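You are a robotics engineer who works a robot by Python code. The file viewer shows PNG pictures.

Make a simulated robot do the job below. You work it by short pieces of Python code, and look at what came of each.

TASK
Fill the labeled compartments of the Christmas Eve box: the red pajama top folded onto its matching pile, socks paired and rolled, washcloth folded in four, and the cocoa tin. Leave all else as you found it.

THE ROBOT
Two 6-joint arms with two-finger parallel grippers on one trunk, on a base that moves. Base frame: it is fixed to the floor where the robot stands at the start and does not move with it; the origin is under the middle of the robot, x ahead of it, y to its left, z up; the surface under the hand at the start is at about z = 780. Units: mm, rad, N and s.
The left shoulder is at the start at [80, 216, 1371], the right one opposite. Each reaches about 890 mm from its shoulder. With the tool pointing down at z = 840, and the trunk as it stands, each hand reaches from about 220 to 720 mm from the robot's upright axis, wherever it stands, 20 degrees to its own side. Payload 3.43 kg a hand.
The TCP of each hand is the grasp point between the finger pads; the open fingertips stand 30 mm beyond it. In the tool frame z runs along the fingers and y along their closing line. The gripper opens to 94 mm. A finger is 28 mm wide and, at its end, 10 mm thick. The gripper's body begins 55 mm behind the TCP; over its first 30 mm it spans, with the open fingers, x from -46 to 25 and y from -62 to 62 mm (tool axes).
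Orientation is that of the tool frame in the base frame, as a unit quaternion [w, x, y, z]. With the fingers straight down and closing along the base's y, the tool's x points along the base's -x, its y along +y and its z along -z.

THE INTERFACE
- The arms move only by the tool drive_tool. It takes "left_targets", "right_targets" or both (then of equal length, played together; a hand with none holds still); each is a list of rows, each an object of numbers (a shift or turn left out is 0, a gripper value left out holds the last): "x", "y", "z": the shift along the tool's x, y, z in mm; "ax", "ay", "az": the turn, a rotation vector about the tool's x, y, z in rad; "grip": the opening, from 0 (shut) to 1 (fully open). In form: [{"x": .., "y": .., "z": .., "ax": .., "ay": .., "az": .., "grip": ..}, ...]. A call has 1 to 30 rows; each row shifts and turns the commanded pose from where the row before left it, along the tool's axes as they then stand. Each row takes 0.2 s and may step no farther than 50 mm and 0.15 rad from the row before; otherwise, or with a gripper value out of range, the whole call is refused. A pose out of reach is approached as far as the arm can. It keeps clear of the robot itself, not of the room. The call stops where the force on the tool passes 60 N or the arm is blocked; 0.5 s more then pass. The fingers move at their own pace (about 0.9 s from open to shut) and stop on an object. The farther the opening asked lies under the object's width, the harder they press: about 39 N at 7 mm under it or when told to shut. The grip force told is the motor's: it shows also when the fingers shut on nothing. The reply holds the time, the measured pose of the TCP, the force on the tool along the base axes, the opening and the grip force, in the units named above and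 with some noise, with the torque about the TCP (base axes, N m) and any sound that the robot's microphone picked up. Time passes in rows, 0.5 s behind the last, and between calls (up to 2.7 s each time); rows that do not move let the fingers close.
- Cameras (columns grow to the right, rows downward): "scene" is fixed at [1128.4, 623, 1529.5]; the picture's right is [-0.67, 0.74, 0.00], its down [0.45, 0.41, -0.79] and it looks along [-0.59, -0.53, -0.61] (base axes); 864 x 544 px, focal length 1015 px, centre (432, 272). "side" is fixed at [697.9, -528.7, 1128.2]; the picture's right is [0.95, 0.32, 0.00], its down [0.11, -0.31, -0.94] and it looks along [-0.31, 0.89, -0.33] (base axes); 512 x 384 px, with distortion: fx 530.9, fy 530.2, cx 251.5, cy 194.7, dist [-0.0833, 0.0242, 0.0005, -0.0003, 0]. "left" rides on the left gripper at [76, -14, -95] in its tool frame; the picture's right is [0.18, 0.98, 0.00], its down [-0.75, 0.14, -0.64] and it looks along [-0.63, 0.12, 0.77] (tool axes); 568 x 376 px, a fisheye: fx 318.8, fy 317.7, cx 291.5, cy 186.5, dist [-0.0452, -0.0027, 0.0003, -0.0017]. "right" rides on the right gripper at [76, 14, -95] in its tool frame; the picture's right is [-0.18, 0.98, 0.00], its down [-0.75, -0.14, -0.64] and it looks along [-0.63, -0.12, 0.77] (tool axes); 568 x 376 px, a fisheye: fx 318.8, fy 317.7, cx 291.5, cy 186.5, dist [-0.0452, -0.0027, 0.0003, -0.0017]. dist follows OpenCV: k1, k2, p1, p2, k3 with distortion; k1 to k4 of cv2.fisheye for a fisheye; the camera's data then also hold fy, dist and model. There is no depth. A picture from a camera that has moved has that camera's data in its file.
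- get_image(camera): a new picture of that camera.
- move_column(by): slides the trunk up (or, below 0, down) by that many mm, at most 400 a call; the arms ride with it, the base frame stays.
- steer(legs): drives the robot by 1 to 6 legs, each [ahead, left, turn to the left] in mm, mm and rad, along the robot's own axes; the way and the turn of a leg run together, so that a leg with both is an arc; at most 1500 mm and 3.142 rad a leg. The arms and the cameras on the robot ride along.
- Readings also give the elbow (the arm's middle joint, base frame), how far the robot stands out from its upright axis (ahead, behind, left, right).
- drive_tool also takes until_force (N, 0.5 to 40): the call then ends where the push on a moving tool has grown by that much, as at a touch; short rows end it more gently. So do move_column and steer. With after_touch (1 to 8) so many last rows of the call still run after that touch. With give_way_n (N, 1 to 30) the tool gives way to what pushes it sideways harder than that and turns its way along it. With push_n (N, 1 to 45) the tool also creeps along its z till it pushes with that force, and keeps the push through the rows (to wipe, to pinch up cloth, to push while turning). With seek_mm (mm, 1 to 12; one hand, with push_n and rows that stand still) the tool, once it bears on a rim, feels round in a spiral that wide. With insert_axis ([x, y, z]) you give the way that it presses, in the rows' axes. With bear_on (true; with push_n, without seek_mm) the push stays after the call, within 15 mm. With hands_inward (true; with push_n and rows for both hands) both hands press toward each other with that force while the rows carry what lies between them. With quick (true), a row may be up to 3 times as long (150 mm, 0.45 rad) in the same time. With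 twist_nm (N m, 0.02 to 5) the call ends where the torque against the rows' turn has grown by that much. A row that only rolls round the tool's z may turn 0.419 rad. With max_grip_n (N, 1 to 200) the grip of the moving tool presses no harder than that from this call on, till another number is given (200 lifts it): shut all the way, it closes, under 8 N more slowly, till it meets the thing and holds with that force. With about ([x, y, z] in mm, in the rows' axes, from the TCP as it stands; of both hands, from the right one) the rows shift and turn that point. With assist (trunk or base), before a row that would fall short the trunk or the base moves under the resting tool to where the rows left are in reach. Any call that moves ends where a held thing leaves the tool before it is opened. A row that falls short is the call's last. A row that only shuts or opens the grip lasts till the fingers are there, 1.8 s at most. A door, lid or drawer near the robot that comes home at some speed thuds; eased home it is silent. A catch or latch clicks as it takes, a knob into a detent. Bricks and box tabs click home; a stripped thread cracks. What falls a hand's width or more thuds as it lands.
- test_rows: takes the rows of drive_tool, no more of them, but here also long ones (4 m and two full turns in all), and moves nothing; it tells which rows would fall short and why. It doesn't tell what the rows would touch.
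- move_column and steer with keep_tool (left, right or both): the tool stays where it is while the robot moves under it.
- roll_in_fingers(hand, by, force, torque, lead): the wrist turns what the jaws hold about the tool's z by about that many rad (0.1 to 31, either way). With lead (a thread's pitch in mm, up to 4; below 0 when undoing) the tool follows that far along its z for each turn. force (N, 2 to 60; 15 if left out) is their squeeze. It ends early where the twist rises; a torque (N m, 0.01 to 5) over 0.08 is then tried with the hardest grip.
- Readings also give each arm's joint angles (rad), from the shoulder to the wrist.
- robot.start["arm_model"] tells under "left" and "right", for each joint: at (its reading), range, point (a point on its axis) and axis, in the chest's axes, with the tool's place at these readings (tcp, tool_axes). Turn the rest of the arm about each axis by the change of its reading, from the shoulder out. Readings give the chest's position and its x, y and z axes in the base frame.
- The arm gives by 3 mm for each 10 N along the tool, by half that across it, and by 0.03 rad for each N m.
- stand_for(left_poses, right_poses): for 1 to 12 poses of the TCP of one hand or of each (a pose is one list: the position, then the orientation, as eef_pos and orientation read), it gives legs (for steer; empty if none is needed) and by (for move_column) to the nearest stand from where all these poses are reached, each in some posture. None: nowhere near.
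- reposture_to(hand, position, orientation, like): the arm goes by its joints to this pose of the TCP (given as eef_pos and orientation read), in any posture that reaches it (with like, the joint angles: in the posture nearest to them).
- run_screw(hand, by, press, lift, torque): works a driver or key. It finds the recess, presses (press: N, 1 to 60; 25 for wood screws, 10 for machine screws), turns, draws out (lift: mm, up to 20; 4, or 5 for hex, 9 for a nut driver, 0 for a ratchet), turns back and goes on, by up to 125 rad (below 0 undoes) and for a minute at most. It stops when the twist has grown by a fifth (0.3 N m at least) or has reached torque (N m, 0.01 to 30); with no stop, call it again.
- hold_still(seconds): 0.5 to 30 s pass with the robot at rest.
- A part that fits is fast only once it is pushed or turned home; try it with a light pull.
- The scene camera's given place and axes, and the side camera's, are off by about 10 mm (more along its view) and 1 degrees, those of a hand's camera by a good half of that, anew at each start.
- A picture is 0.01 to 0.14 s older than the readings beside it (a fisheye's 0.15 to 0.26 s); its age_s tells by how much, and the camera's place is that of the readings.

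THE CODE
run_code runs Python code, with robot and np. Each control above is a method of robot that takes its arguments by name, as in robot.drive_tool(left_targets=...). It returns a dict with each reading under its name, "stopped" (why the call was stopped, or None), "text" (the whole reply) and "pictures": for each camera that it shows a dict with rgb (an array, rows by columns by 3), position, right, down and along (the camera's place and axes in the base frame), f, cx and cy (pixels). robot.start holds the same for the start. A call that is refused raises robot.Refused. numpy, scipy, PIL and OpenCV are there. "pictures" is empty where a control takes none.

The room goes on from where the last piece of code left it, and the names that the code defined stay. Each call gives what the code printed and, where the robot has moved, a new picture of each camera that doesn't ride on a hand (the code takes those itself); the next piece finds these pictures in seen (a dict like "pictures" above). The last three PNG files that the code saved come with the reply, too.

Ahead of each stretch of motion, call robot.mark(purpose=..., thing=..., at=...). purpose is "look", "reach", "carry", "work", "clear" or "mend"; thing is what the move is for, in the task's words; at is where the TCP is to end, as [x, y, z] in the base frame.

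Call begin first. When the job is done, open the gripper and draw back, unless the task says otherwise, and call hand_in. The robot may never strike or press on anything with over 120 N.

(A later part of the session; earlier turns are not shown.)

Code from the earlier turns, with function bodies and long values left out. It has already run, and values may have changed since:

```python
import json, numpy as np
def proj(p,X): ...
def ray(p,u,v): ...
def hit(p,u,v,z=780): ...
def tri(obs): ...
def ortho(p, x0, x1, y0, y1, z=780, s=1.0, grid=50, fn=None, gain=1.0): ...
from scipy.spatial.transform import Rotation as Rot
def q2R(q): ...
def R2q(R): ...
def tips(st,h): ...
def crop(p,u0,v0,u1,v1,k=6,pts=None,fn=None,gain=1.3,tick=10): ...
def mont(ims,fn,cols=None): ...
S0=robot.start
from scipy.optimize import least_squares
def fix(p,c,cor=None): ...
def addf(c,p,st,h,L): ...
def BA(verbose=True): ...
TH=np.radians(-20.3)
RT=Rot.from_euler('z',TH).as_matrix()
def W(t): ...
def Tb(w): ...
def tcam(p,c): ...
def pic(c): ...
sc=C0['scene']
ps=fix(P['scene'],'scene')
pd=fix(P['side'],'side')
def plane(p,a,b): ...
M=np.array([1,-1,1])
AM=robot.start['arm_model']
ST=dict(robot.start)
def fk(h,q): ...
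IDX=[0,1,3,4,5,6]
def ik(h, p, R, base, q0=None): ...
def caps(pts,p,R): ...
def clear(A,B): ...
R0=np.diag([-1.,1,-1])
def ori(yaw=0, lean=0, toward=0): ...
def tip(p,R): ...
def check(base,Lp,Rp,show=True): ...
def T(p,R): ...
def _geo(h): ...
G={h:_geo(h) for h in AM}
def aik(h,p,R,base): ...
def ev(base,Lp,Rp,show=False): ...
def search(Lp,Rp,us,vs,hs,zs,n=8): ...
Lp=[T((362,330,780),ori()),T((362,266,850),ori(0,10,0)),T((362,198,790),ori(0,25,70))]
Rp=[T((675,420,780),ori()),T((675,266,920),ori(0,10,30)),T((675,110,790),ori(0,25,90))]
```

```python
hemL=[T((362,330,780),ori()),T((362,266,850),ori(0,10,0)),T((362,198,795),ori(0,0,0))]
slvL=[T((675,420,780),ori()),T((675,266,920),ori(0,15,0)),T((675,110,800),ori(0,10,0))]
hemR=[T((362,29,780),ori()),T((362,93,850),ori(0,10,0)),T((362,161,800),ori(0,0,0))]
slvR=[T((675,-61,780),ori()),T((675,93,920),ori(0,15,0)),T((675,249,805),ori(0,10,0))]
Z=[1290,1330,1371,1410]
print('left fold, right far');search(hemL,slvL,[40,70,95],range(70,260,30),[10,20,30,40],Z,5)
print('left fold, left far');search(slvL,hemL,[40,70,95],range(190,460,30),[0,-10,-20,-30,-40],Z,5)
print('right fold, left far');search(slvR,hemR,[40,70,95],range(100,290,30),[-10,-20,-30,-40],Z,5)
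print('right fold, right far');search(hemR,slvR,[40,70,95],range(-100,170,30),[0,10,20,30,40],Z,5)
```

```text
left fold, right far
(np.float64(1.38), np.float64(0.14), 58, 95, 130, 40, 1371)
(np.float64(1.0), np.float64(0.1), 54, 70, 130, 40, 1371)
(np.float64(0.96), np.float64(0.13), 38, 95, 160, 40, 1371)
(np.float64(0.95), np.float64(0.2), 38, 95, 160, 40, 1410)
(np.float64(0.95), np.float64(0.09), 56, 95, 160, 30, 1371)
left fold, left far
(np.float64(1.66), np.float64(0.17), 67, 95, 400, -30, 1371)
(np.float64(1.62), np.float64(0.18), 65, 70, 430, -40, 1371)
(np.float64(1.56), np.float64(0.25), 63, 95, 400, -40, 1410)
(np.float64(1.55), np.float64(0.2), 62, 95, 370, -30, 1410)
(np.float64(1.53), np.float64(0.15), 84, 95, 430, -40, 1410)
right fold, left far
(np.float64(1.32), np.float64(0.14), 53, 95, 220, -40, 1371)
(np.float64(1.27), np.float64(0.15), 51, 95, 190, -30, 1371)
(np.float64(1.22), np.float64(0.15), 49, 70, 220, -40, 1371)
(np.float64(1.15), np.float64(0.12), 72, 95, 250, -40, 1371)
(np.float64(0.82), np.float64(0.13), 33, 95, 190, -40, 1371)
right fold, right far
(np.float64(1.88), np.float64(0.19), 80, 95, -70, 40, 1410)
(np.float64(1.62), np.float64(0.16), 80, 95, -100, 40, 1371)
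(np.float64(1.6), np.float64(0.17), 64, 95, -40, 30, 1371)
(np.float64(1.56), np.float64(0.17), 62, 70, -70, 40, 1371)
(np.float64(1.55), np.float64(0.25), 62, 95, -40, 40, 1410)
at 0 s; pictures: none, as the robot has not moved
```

```python
from scipy.interpolate import CubicHermiteSpline, PchipInterpolator
from scipy.spatial.transform import Slerp
def upd(r):
    for k,v in r.items():
        if k!='pictures': ST[k]=v
    return r
def cur(h): return Tb(ST[h+'_eef_pos']), RT.T@q2R(ST[h+'_orientation'])
def curtip(h): p,R=cur(h); return p+30*R[:,2]
def basep():
    x,y,a=ST['robot x, y, heading']; t=Tb([x,y,0]); return (t[0],t[1],np.degrees(a-TH),ST['chest position'][2])
def rep(r=None):
    if r is not None and r.get('stopped'): print('STOPPED',r['stopped'])
    if r is not None:
        ex=[l for l in r['text'].split('\n') if not any(l.startswith(k) for k in ('clock','left_','right_','trunk travel','robot x','stands out','chest'))]
        if ex: print(ex)
    for h in ('left','right'):
        p,R=cur(h); print(h,'tip',curtip(h).round(1),'z',R[:,2].round(2),'y',R[:,1].round(2),'open',ST[h+'_opening'],'gf',ST[h+'_finger_force'],'F',Tb(ST[h+'_wrist_force']).round(1))
    print('base',np.round(basep(),1),'t',ST['clock'])
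def mark(purpose,thing,tp): robot.mark(purpose=purpose,thing=thing,at=[float(x) for x in W(tp).round(0)])
def goto(u,v,hd,**kw):
    b=basep(); a=np.radians(b[2]); phi=np.radians(hd-b[2])
    d=np.array([[np.cos(a),np.sin(a)],[-np.sin(a),np.cos(a)]])@np.array([u-b[0],v-b[1]])
    if abs(phi)>1e-4:
        V=np.array([[np.sin(phi),np.cos(phi)-1],[1-np.cos(phi),np.sin(phi)]])/phi; d=np.linalg.solve(V,d)
    r=upd(robot.steer(legs=[[float(d[0]),float(d[1]),float(phi)]],**kw)); rep(r); return r
GR={'left':1.,'right':1.}
def sample(h,way,ns,start=None,ease=(True,True)):
    # way: list of (fingertip place, R, opening mm or None); ns rows for each stretch
    p0,R_=cur(h) if start is None else start
    t=np.concatenate([[0],np.cumsum(ns)]); Ps=np.array([p0+30*R_[:,2]]+[np.asarray(w[0],float) for w in way]); Rs=[R_]+[w[1] for w in way]
    pc=PchipInterpolator(t,Ps); d=pc.derivative()(t)
    if ease[0]: d[0]*=0.25
    if ease[1]: d[-1]*=0.15
    ts=np.arange(1,t[-1]+1); X=CubicHermiteSpline(t,Ps,d)(ts)
    RR=Slerp(t,Rot.from_matrix(np.array(Rs)))(ts).as_matrix()
    g=[GR[h]]
    for w in way: g.append(g[-1] if len(w)<3 or w[2] is None else w[2]/94.)
    gs=np.interp(ts,t,g)
    return [(X[i]-30*RR[i][:,2],RR[i],float(np.clip(gs[i],0,1))) for i in range(len(ts))]
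def torows(h,poses,start=None,grip=True):
    p,R=cur(h) if start is None else start; rows=[]; g0=GR[h]
    for q,Q,g in poses:
        s=R.T@(q-p); a=Rot.from_matrix(R.T@Q).as_rotvec()
        row=dict(x=s[0],y=s[1],z=s[2],ax=a[0],ay=a[1],az=a[2])
        if grip and abs(g-g0)>1e-6: row['grip']=g; g0=g
        rows.append({k:round(float(v),5) for k,v in row.items()}); p,R=q,Q
    return rows
def plan(L=None,R=None,ns=None,ease=(True,True)):
    ns=list(ns); out={}
    for _ in range(40):
        out={h:sample(h,w,ns,ease=ease) for h,w in (('left',L),('right',R)) if w is not None}; bad=set()
        t=np.cumsum(ns)
        for h,ps_ in out.items():
            for i,r in enumerate(torows(h,ps_)):
                if np.linalg.norm([r['x'],r['y'],r['z']])>49 or np.linalg.norm([r['ax'],r['ay'],r['az']])>.148: bad.add(int(np.searchsorted(t,i+1)))
        if not bad: break
        for b in bad: ns[b]+=1
    return out
def test(pl):
    kw={h+'_targets':torows(h,p)[:30] for h,p in pl.items()}
    n=len(next(iter(pl.values())))
    print('rows',n,'model',np.round(ev(basep(),[x[:2] for x in pl['left']] if 'left' in pl else [cur('left')]*n,[x[:2] for x in pl['right']] if 'right' in pl else [cur('right')]*n),2))
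    t=robot.test_rows(**kw)['text']; print(t); return t
def run(pl,quiet=False,**kw):
    n=len(next(iter(pl.values()))); allr={h:torows(h,p) for h,p in pl.items()}
    for i in range(0,n,30):
        r=upd(robot.drive_tool(**{h+'_targets':rows[i:i+30] for h,rows in allr.items()},**kw))
        for h,p in pl.items(): GR[h]=p[min(i+30,n)-1][2]
        if r['stopped']: break
    if not quiet: rep(r)
    return r
def move(L=None,R=None,ns=None,ease=(True,True),**kw): return run(plan(L,R,ns,ease),**kw)
# tin
best=min(np.arange(840,900,.5),key=lambda z:np.linalg.norm(hit(sc,448,447,z)[:2]-hit(sc,448,509,780)[:2]))
print('tin top',best,[hit(sc,u,v,best).round(0).tolist() for u,v in [(402.5,404),(443,384),(489.5,425),(448,447)]],[hit(sc,u,v,780).round(0).tolist() for u,v in [(448,509),(486,489),(404.5,468)]])
mark('reach','red pajama top',(675,420,810))
goto(90,150,32)
```

```text
tin top 863.0 [[569.0, 364.0, 863.0], [524.0, 358.0, 863.0], [511.0, 424.0, 863.0], [556.0, 430.0, 863.0]] [[556.0, 431.0, 780.0], [513.0, 426.0, 780.0], [570.0, 367.0, 780.0]]
left tip [384.3 671.4 902.8] z [ 0.  0. -1.] y [-0.53  0.85  0.  ] open 94.0 gf 0.1 F [-1.3  0.5  0.4]
right tip [641.1 319.7 902.8] z [-0. -0. -1.] y [-0.53  0.85  0.  ] open 94.0 gf 0.1 F [-0.4  1.3  1.8]
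base [  88.4  150.4   31.8 1371.2] t 2.5
at 3 s; pictures: scene, side
```

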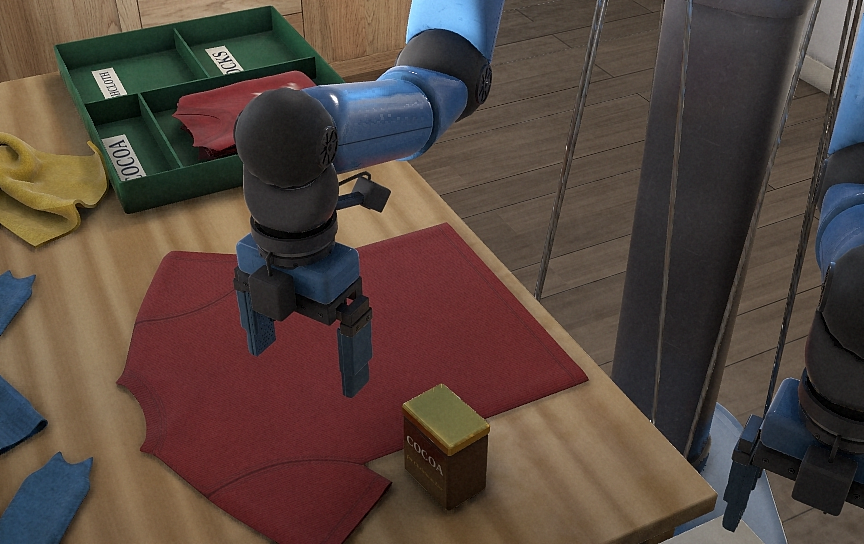

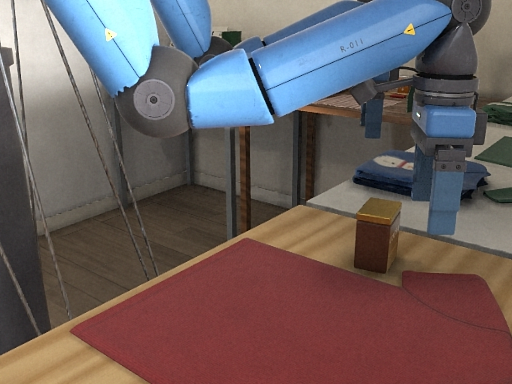

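```python
def ttips(h):
    p,R=cur(h);o=ST[h+'_opening']/2+.5
    return np.array([p+R@np.array([x,s*(o+t),30]) for s in (-1,1) for t in (0,9.4) for x in (-13.5,13.5)])
C1={c:pic(c) for c in ['scene','side','left','right']}
TT=np.vstack([ttips('left'),ttips('right')])
mont([crop(C1['scene'],230,310,390,410,k=5,pts=proj(C1['scene'],TT)),crop(C1['scene'],150,50,350,170,k=4,tick=20)],'a.png')
mont([crop(C1['right'],0,0,568,376,k=2,tick=20),crop(C1['left'],0,0,568,376,k=2,tick=20)],'b.png',1)
ortho(C1['right'],550,1050,50,600,z=782,s=2,fn='c.png',gain=1.4)
```

```text
at 3 s; pictures: a.png, b.png, c.png
```

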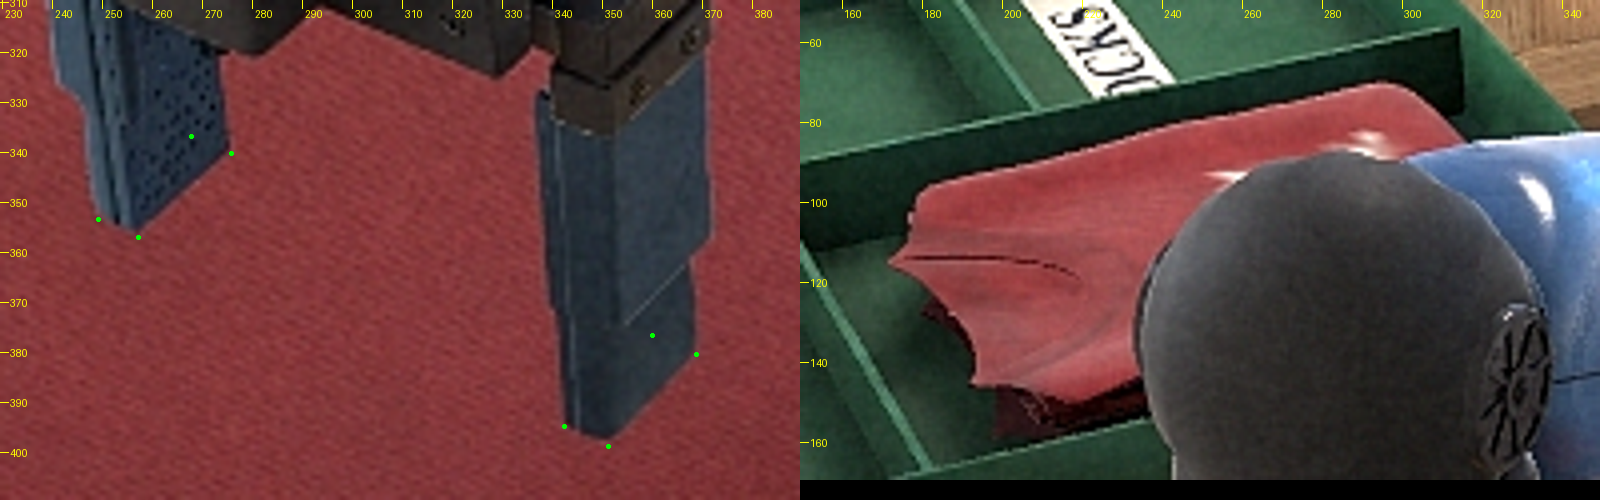

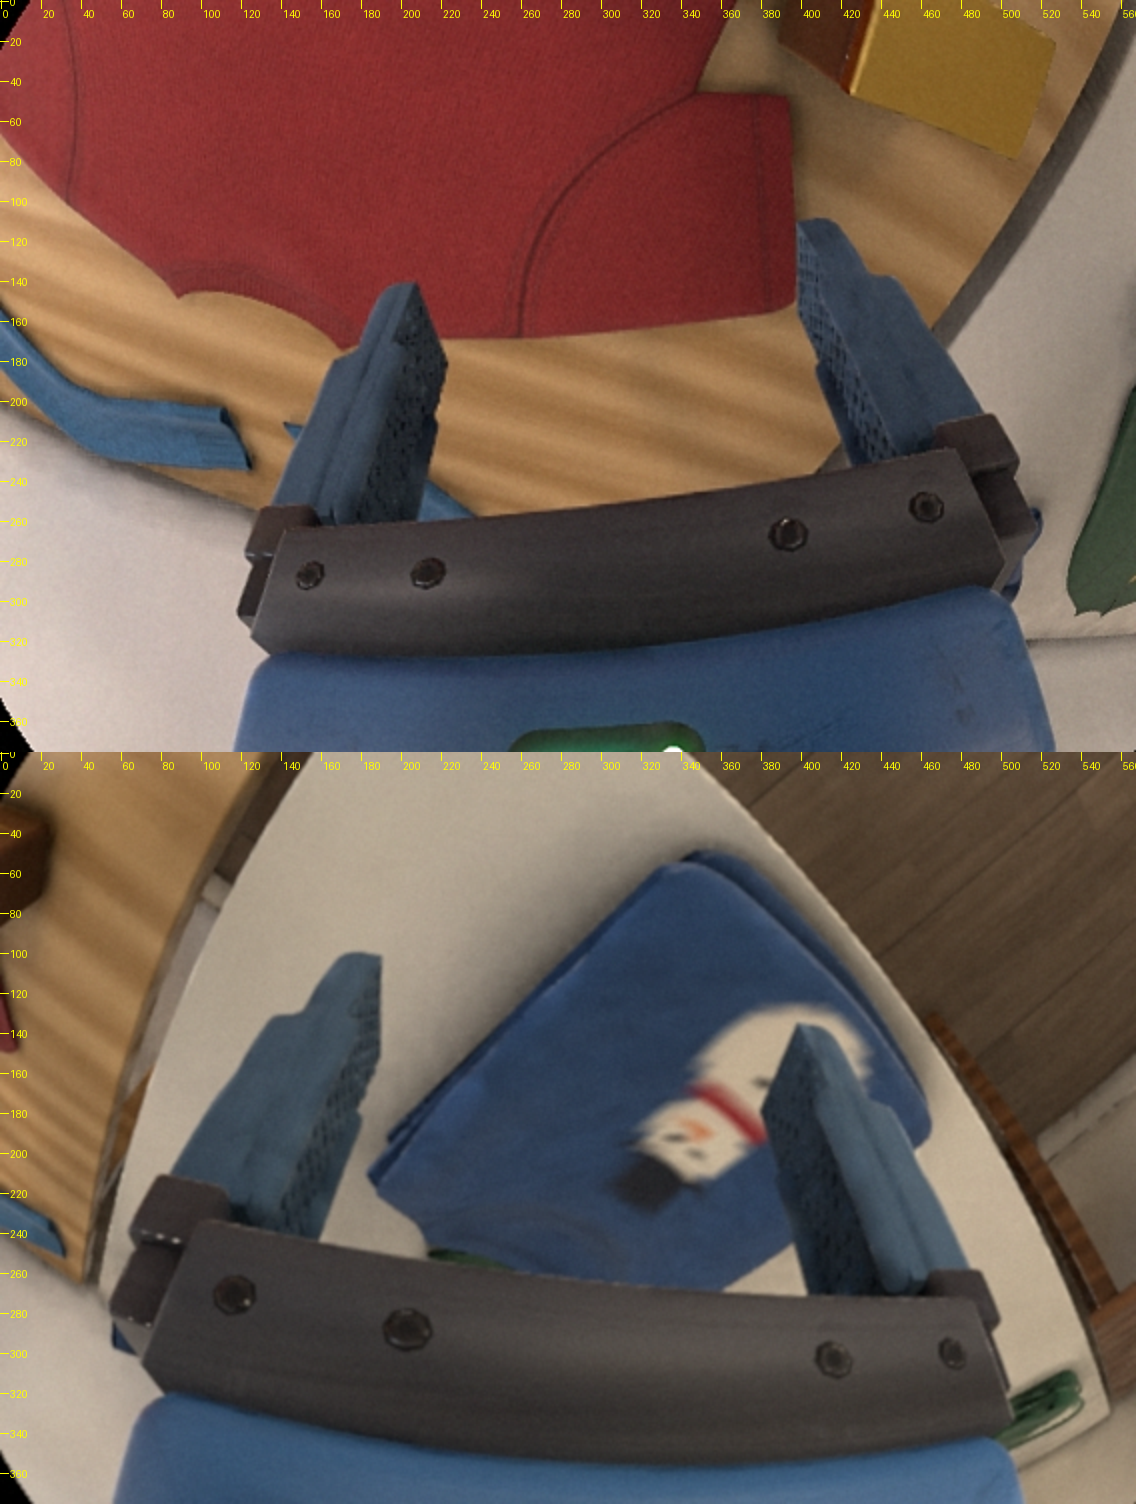

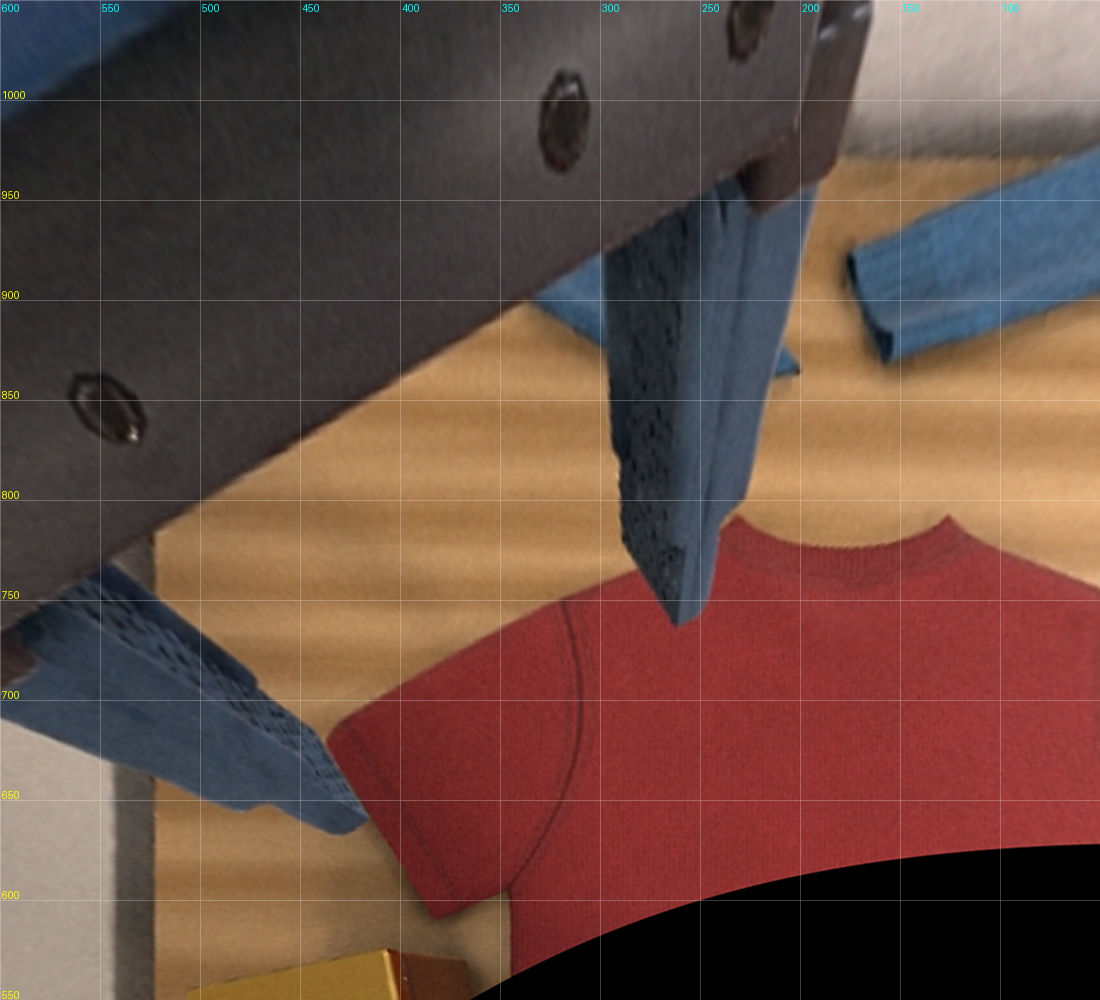

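```python
ortho(C1['left'],300,650,550,950,z=812,s=2,fn='c.png',gain=1.4)
pl=plan(L=[((368,440,880),ori(12),60),((363,334,825),ori(),44),((363,330,790),ori(),44)],
        R=[((668,390,885),ori(12),60),((675,421,825),ori(),44),((675,421,790),ori(),44)],ns=[6,4,2])
t=test(pl)
```

```text
rows 12 model [-4.00e-02  6.74e+01]
left hand would fall short: row 2, 3 (row 2: joint 5 at its end (1 is at the shoulder); short by 36.0 mm and 0.052 rad; another posture of the arm reaches the last pose; with assist the robot looks for a place from which the rows are in reach)
at 3 s; pictures: scene, side, c.png
```

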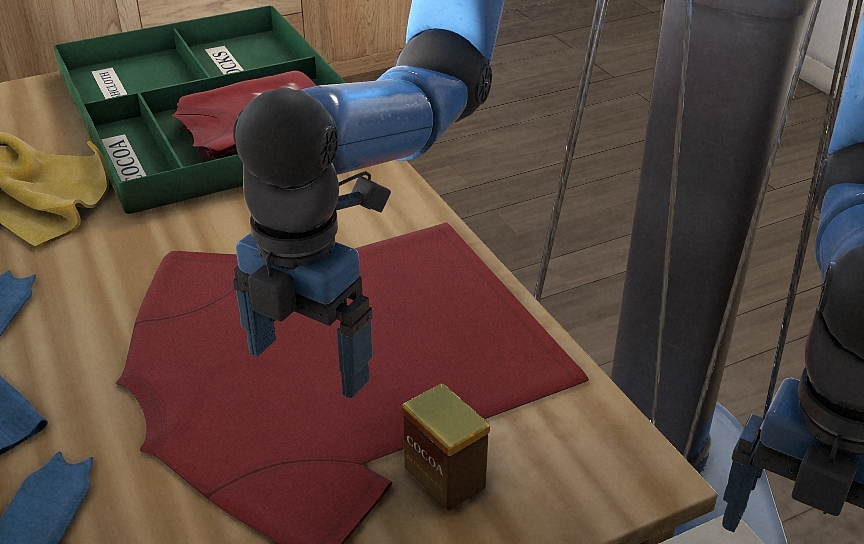

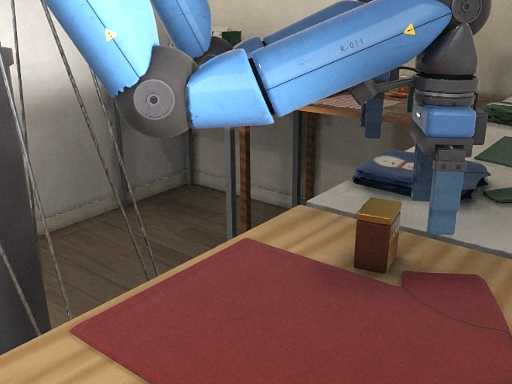

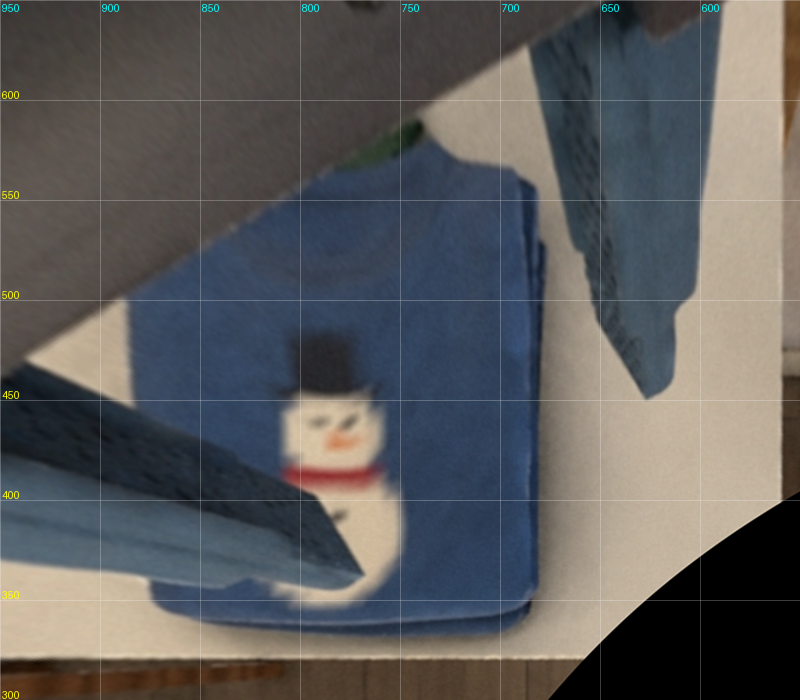

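```python
pl=plan(L=[((372,460,858),ori(12,6,10),60),((363,334,820),ori(),44),((363,330,790),ori(),44)],
        R=[((668,390,885),ori(12),60),((675,421,825),ori(),44),((675,421,790),ori(),44)],ns=[6,4,2])
t=test(pl)
if 'fall short' not in t or 'no row' in t.lower():
    mark('reach','red pajama top',(675,421,820))
    run(pl)
    C2={c:pic(c) for c in ['left','right']}
    mont([crop(C2['right'],0,0,568,376,k=2,tick=20,gain=1.6),crop(C2['left'],0,0,568,376,k=2,tick=20,gain=1.6)],'b.png',1)
```

```text
rows 12 model [1.000e-02 6.918e+01]
every row is in reach
["left joints allow a turn about the tool's z of: [3.142, -2.793]", "right joints allow a turn about the tool's z of: [2.094, -3.665]"]
left tip [363.1 329.  790.2] z [-0.  0. -1.] y [0. 1. 0.] open 44.0 gf 0.1 F [0.  0.4 0.8]
right tip [674.9 420.4 790.6] z [ 0.  0. -1.] y [0. 1. 0.] open 44.4 gf 0.1 F [-0.3  1.4  2.8]
base [  88.3  150.4   31.7 1371.2] t 5.4
at 5 s; pictures: scene, side, b.png
```

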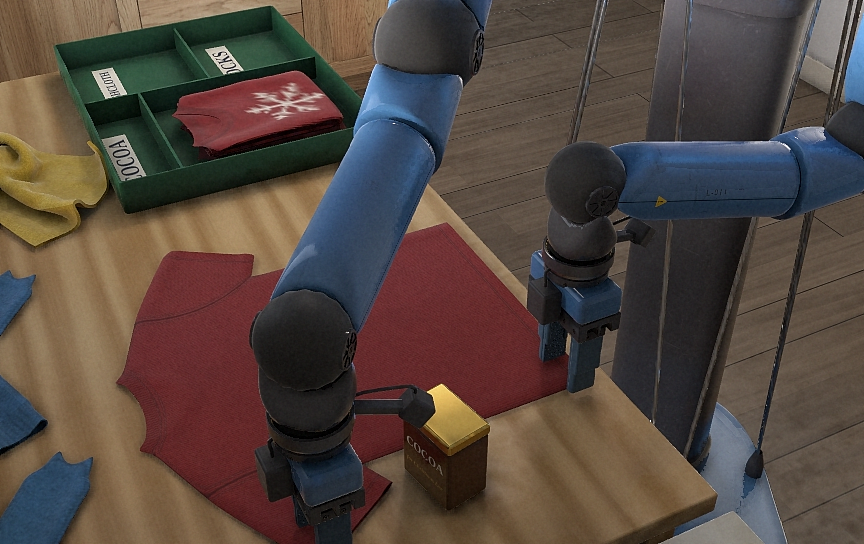

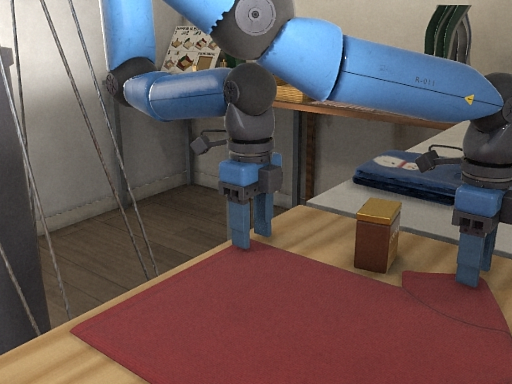

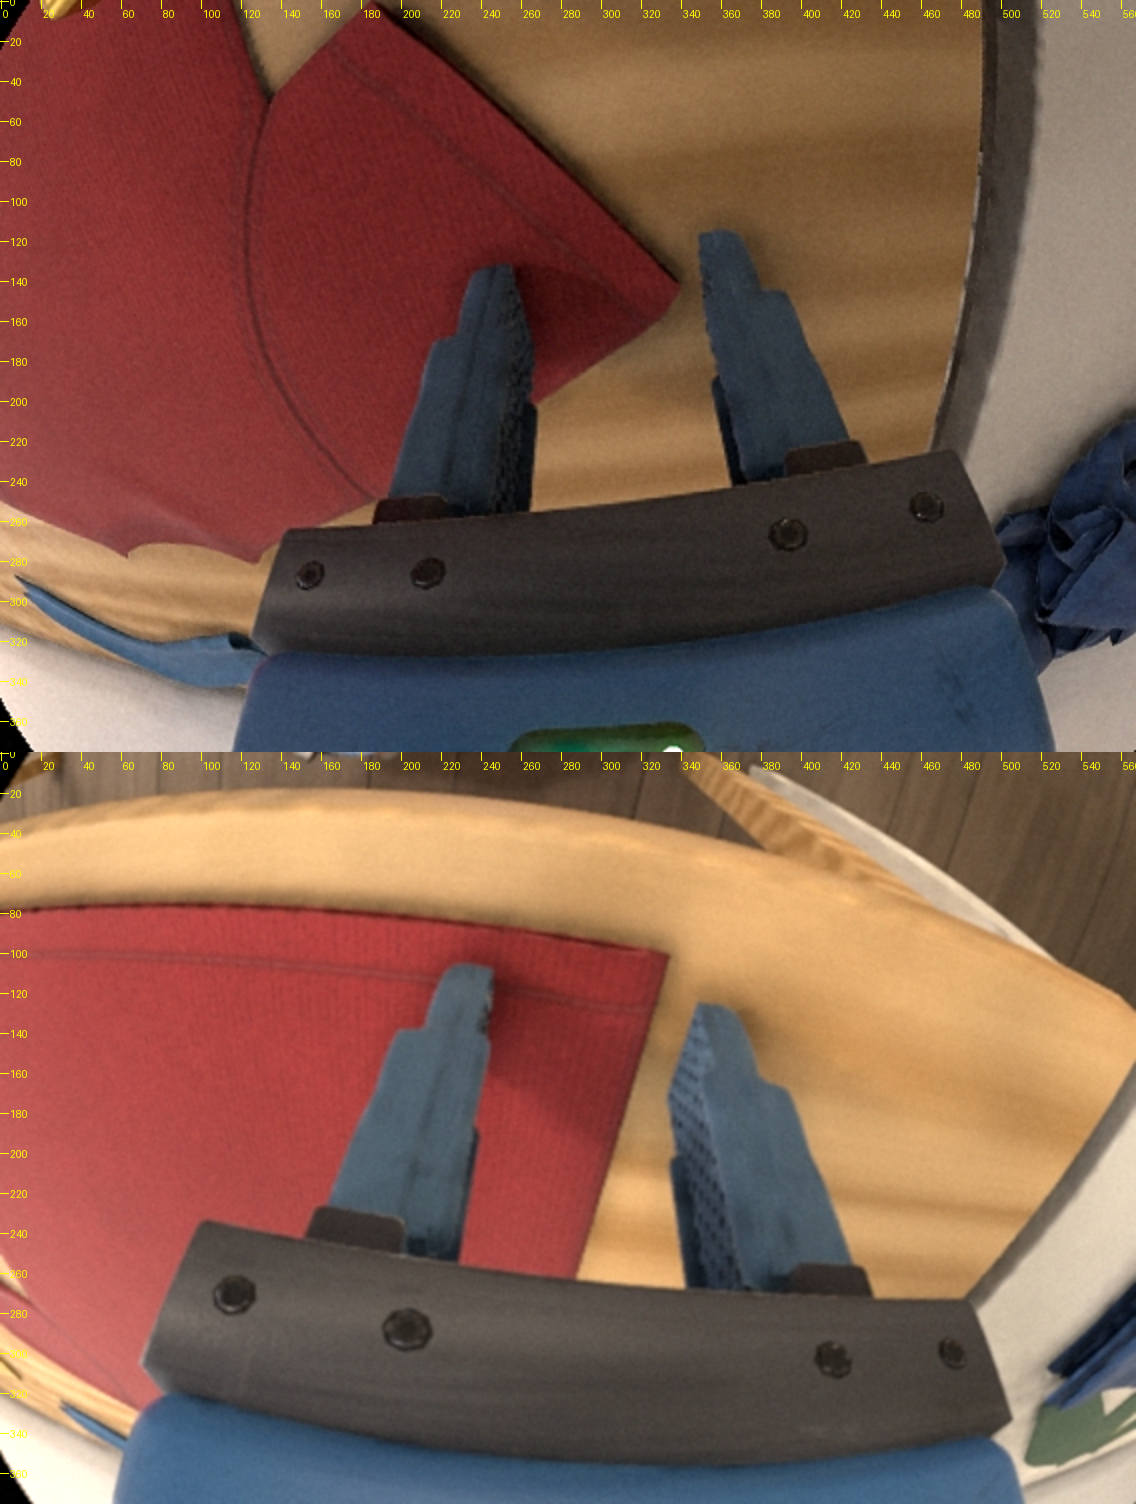

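```python
SC_pile=pic('scene')
ortho(SC_pile,330,720,-680,-170,z=815,s=2.5,fn='a.png',gain=1.5)
print(hit(C2['right'],339,141,783),hit(C2['left'],334,101,783))
mark('reach','red pajama top',(675,421,810))
r=move(L=[((363,329,777),ori())],R=[((675,420.5,777),ori())],ns=[4],ease=(False,False),until_force=6)
```

```text
[678.91783187 438.11650879 783.        ] [342.99421243 344.46447628 783.        ]
STOPPED stopped in row 4 (left hand): the force on the tool changed by as much as was asked; the commanded pose now lies on the row's line, as far along as the tool got
["left joints allow a turn about the tool's z of: [3.142, -2.793]", "right joints allow a turn about the tool's z of: [2.094, -3.665]", "stopped in row 4 (left hand): the force on the tool changed by as much as was asked; the commanded pose now lies on the row's line, as far along as the tool got"]
left tip [363.4 328.8 782.8] z [ 0.  0. -1.] y [0. 1. 0.] open 43.9 gf 0.0 F [-0.2  0.5  2.3]
right tip [674.8 420.4 782.6] z [ 0. -0. -1.] y [-0.  1. -0.] open 44.3 gf 0.2 F [-1.4  2.1  2.4]
base [  88.3  150.4   31.7 1371.2] t 6.8
at 7 s; pictures: scene, side, a.png
```

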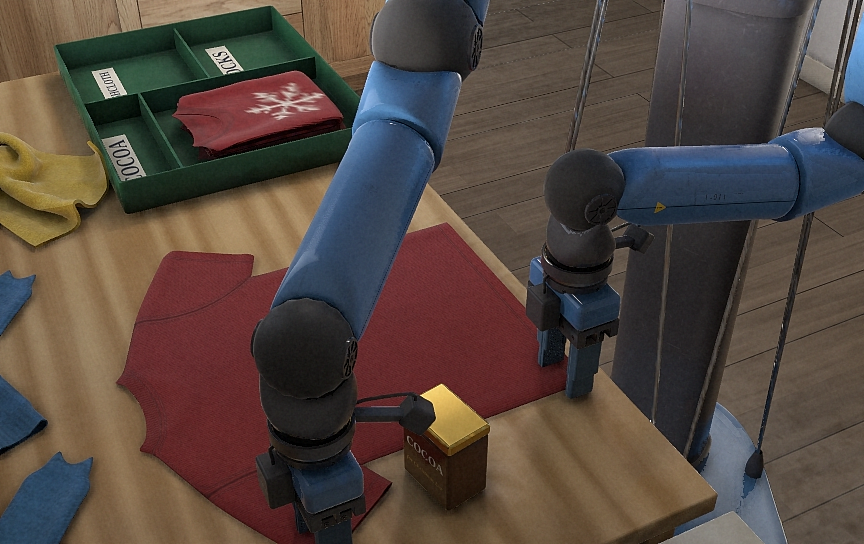

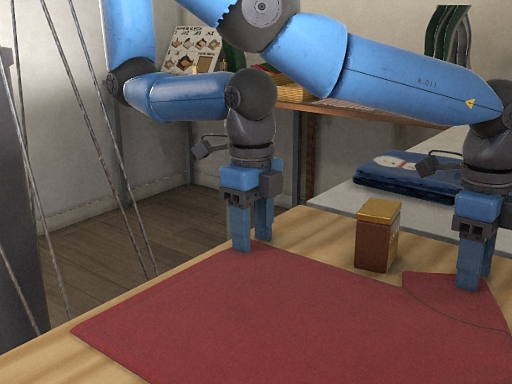

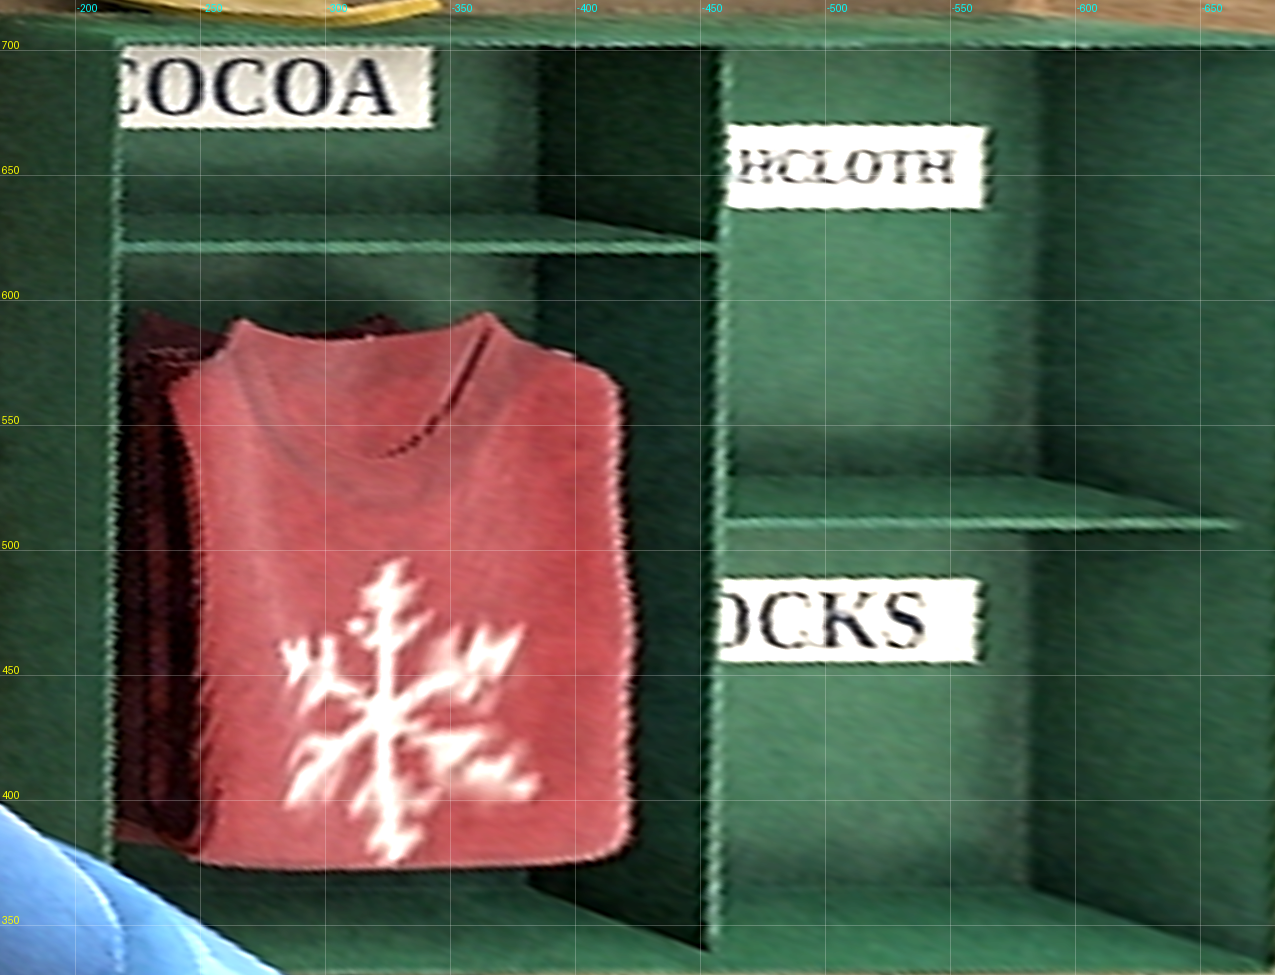

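```python
def pinchrows(h,shift,pre=3,n=4,post=4):
    # shift: table-axes vector the hand travels while the fingers shut
    p,R=cur(h); s=R.T@np.asarray(shift,float)/n; g=GR[h]
    rows=[{} for _ in range(pre)]
    rows=[dict(x=0.,y=0.,z=0.) for _ in range(pre)]
    for i in range(n): rows.append(dict(x=float(s[0]),y=float(s[1]),z=float(s[2]),grip=float(g*(1-(i+1)/n))))
    rows+=[dict(x=0.,y=0.,z=0.) for _ in range(post)]
    return rows
def pinch(L=None,R=None,push=7,**kw):
    a={h+'_targets':pinchrows(h,s,**kw) for h,s in (('left',L),('right',R)) if s is not None}
    r=upd(robot.drive_tool(push_n=push,**a))
    for k in a: GR[k[:-8]]=0.
    rep(r); return r
def hands(fn='b.png',which=('right','left'),gain=1.6):
    global CH
    CH={c:pic(c) for c in which}
    mont([crop(CH[c],0,0,568,376,k=2,tick=20,gain=gain) for c in which],fn,1); return CH
mark('work','red pajama top',(675,404,812))
pinch(L=(0,-16,0),R=(0,-16,0))
hands();
```

```text
["left joints allow a turn about the tool's z of: [3.142, -2.793]", "right joints allow a turn about the tool's z of: [2.094, -3.665]"]
left tip [363.2 313.4 782.3] z [ 0.   -0.01 -1.  ] y [-0.    1.   -0.01] open 4.2 gf 10.4 F [-1.4  1.1  7.2]
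right tip [674.9 405.8 782.2] z [ 0.01  0.   -1.  ] y [-0.  1.  0.] open 3.8 gf 14.3 F [-1.2  2.9  6.9]
base [  88.3  150.4   31.7 1371.2] t 9.1
at 9 s; pictures: scene, side, b.png
```

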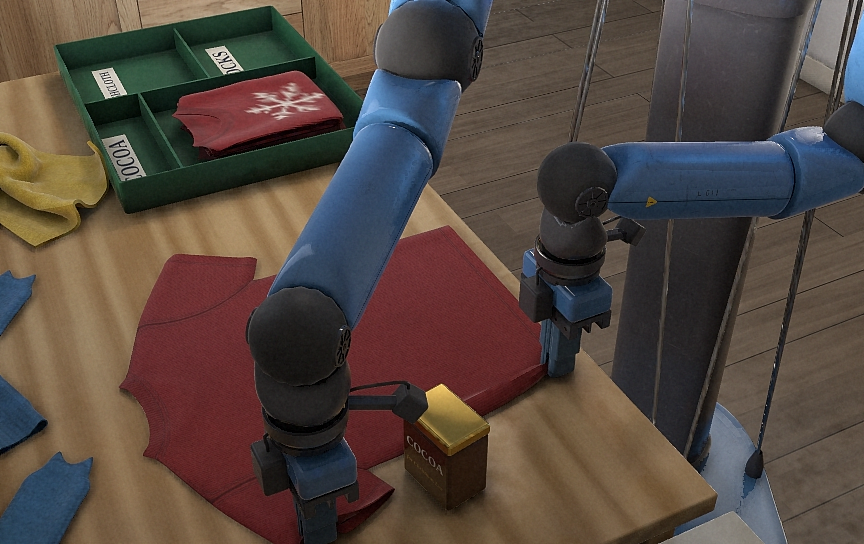

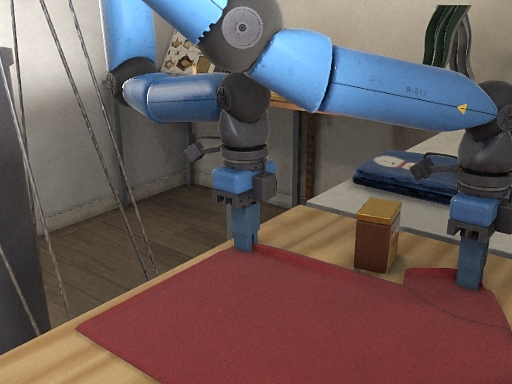

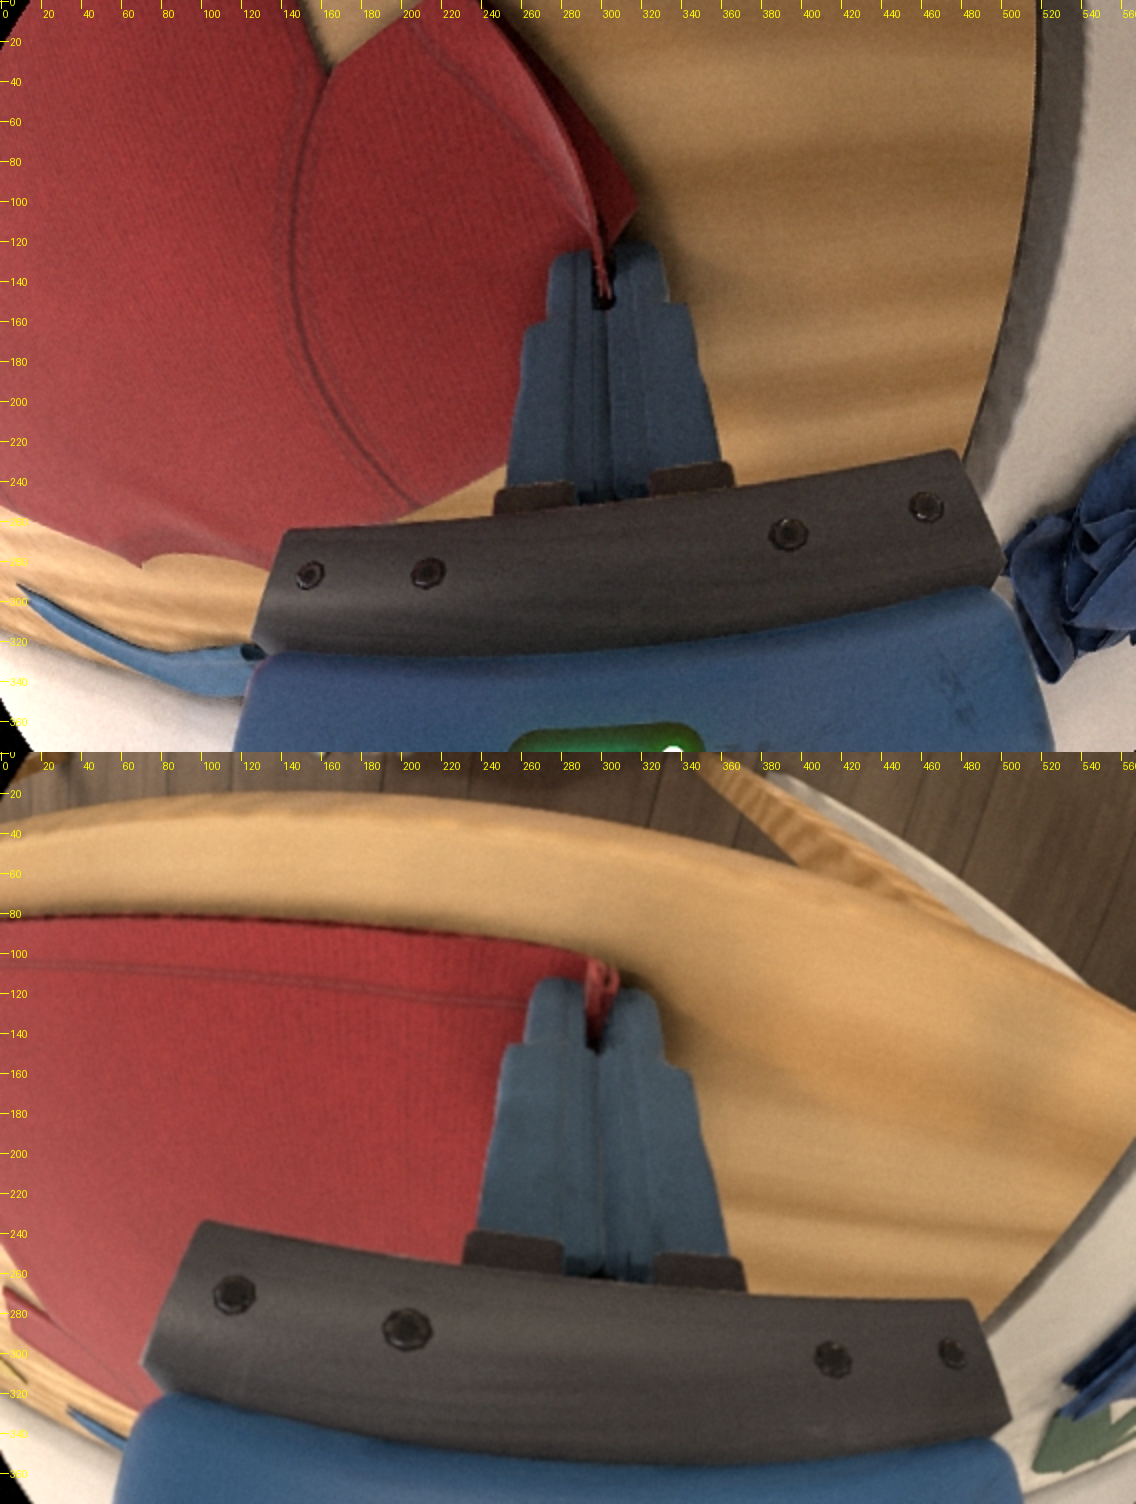

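```python
s=pic('scene'); print(hit(s,119.5,387,782),hit(s,143,454,782),hit(s,449.5,225.5,782))
Lw=[((363,302,803),ori()),((363,274,816),ori(0,4,0)),((363,250,808),ori(0,4,90)),((363,236,794),ori(0,8,90))]
Rw=[((675,368,856),ori(0,6,0)),((675,274,892),ori(0,10,20)),((675,188,858),ori(0,10,50)),((675,144,799),ori(0,12,80))]
pl=plan(L=Lw,R=Rw,ns=[4,4,4,4]); t=test(pl)
if 'every row' in t:
    mark('work','red pajama top',(675,144,828))
    run(pl); hands()
```

```text
[790.2835628  131.89535655 782.        ] [791.40542027 236.91820124 782.        ] [343.51254759  24.78575198 782.        ]
rows 16 model [ 0.19 54.41]
every row is in reach
["left joints allow a turn about the tool's z of: [3.316, -2.443]", "right joints allow a turn about the tool's z of: [2.618, -3.142]"]
left tip [362.9 236.  792.9] z [ 0.    0.13 -0.99] y [0.   0.99 0.13] open 4.2 gf 9.9 F [-1.   1.   0.7]
right tip [675.  142.3 796.6] z [ 0.03  0.2  -0.98] y [-0.    0.98  0.2 ] open 3.8 gf 13.9 F [0.1 1.3 2.3]
base [  88.3  150.4   31.8 1371.2] t 12.8
at 13 s; pictures: scene, side, b.png
```

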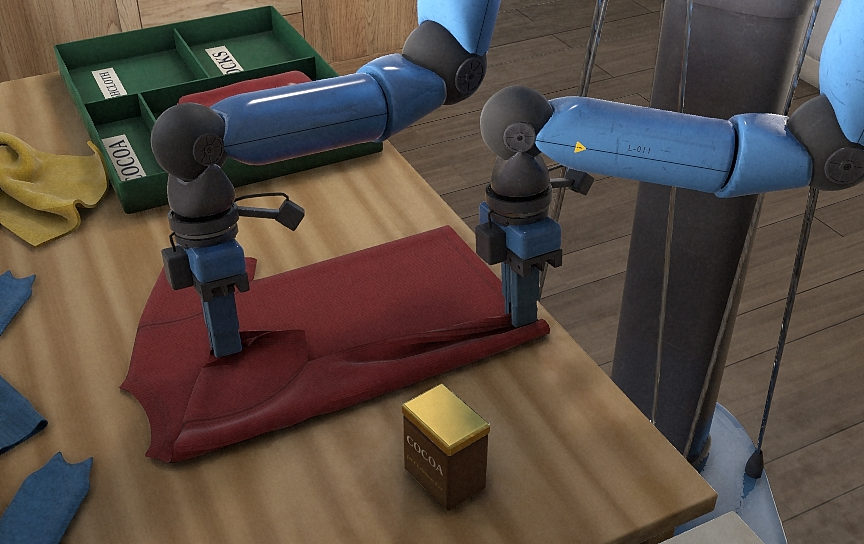

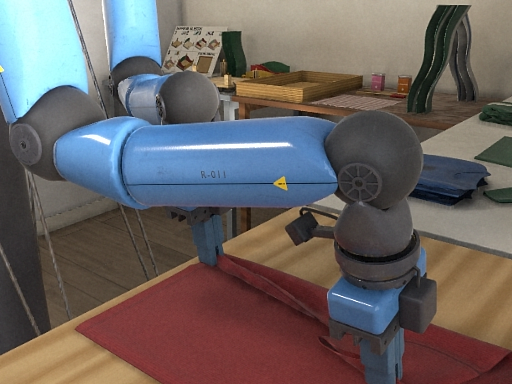

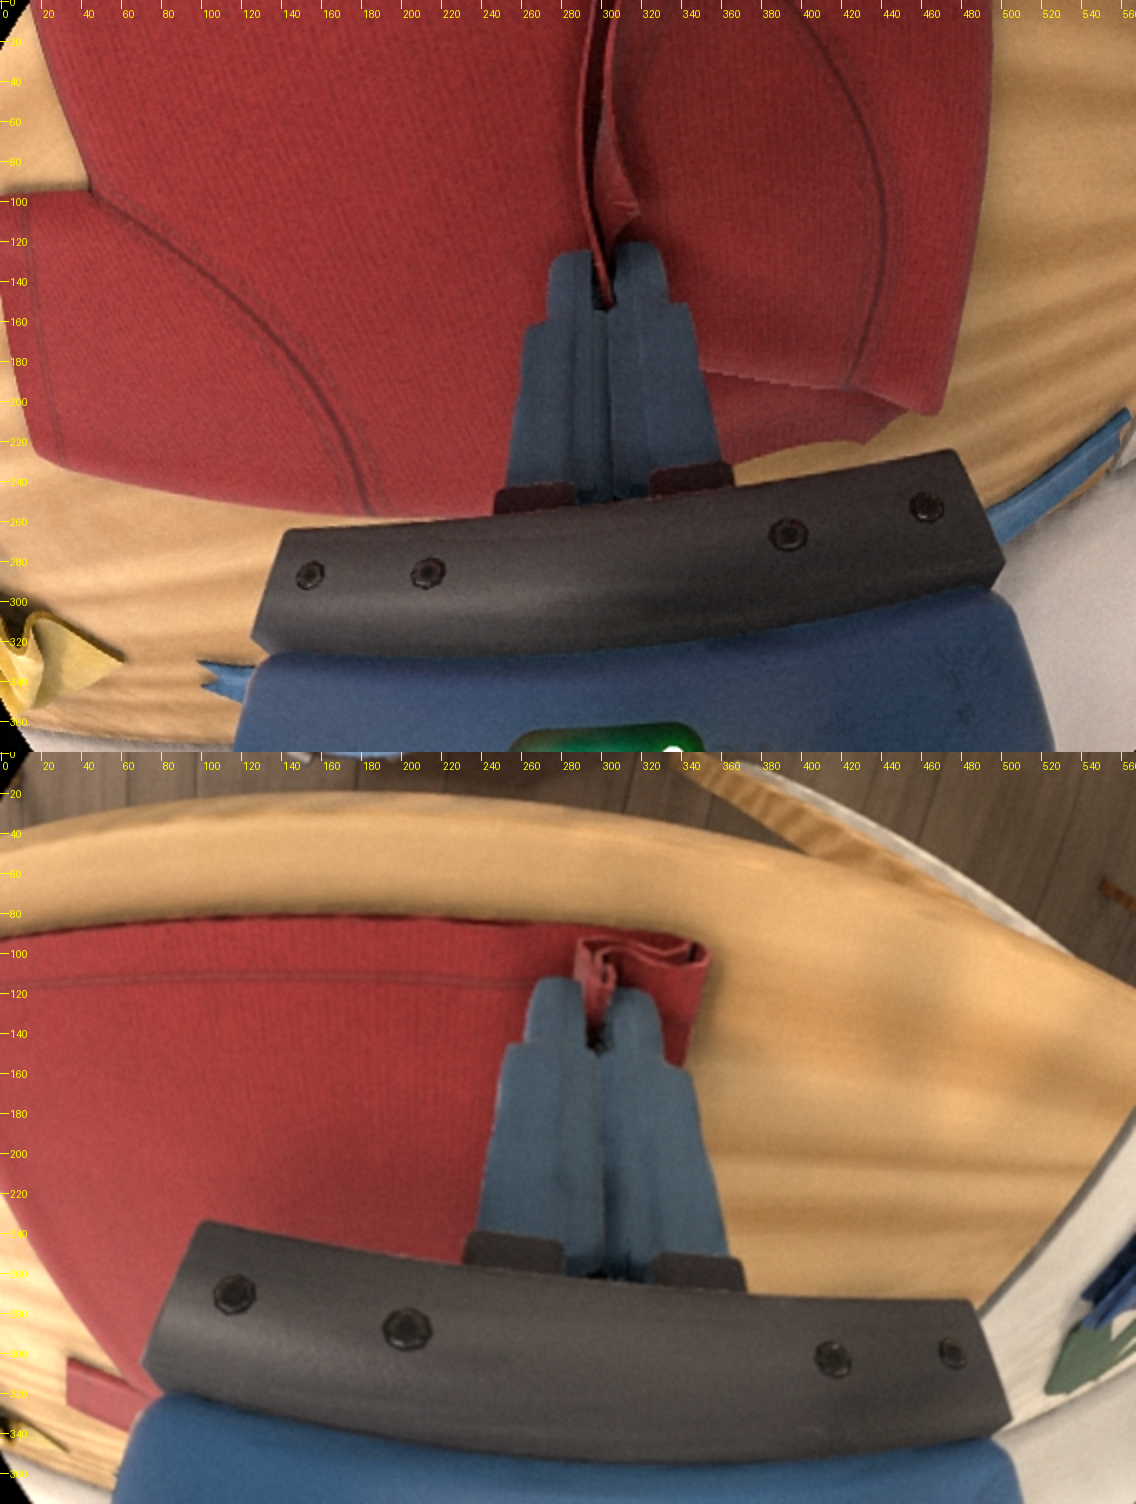

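```python
s=pic('scene'); ortho(s,300,850,-120,480,z=787,s=2,fn='a.png',gain=1.6)
print(hit(CH['left'],353,103,787),hit(CH['right'],470,203,787),hit(CH['right'],495,30,787))
```

```text
[342.42460871 261.79004739 787.        ] [775.69937488 274.30427546 787.        ] [628.95576728 272.31205058 787.        ]
at 13 s; pictures: a.png
```

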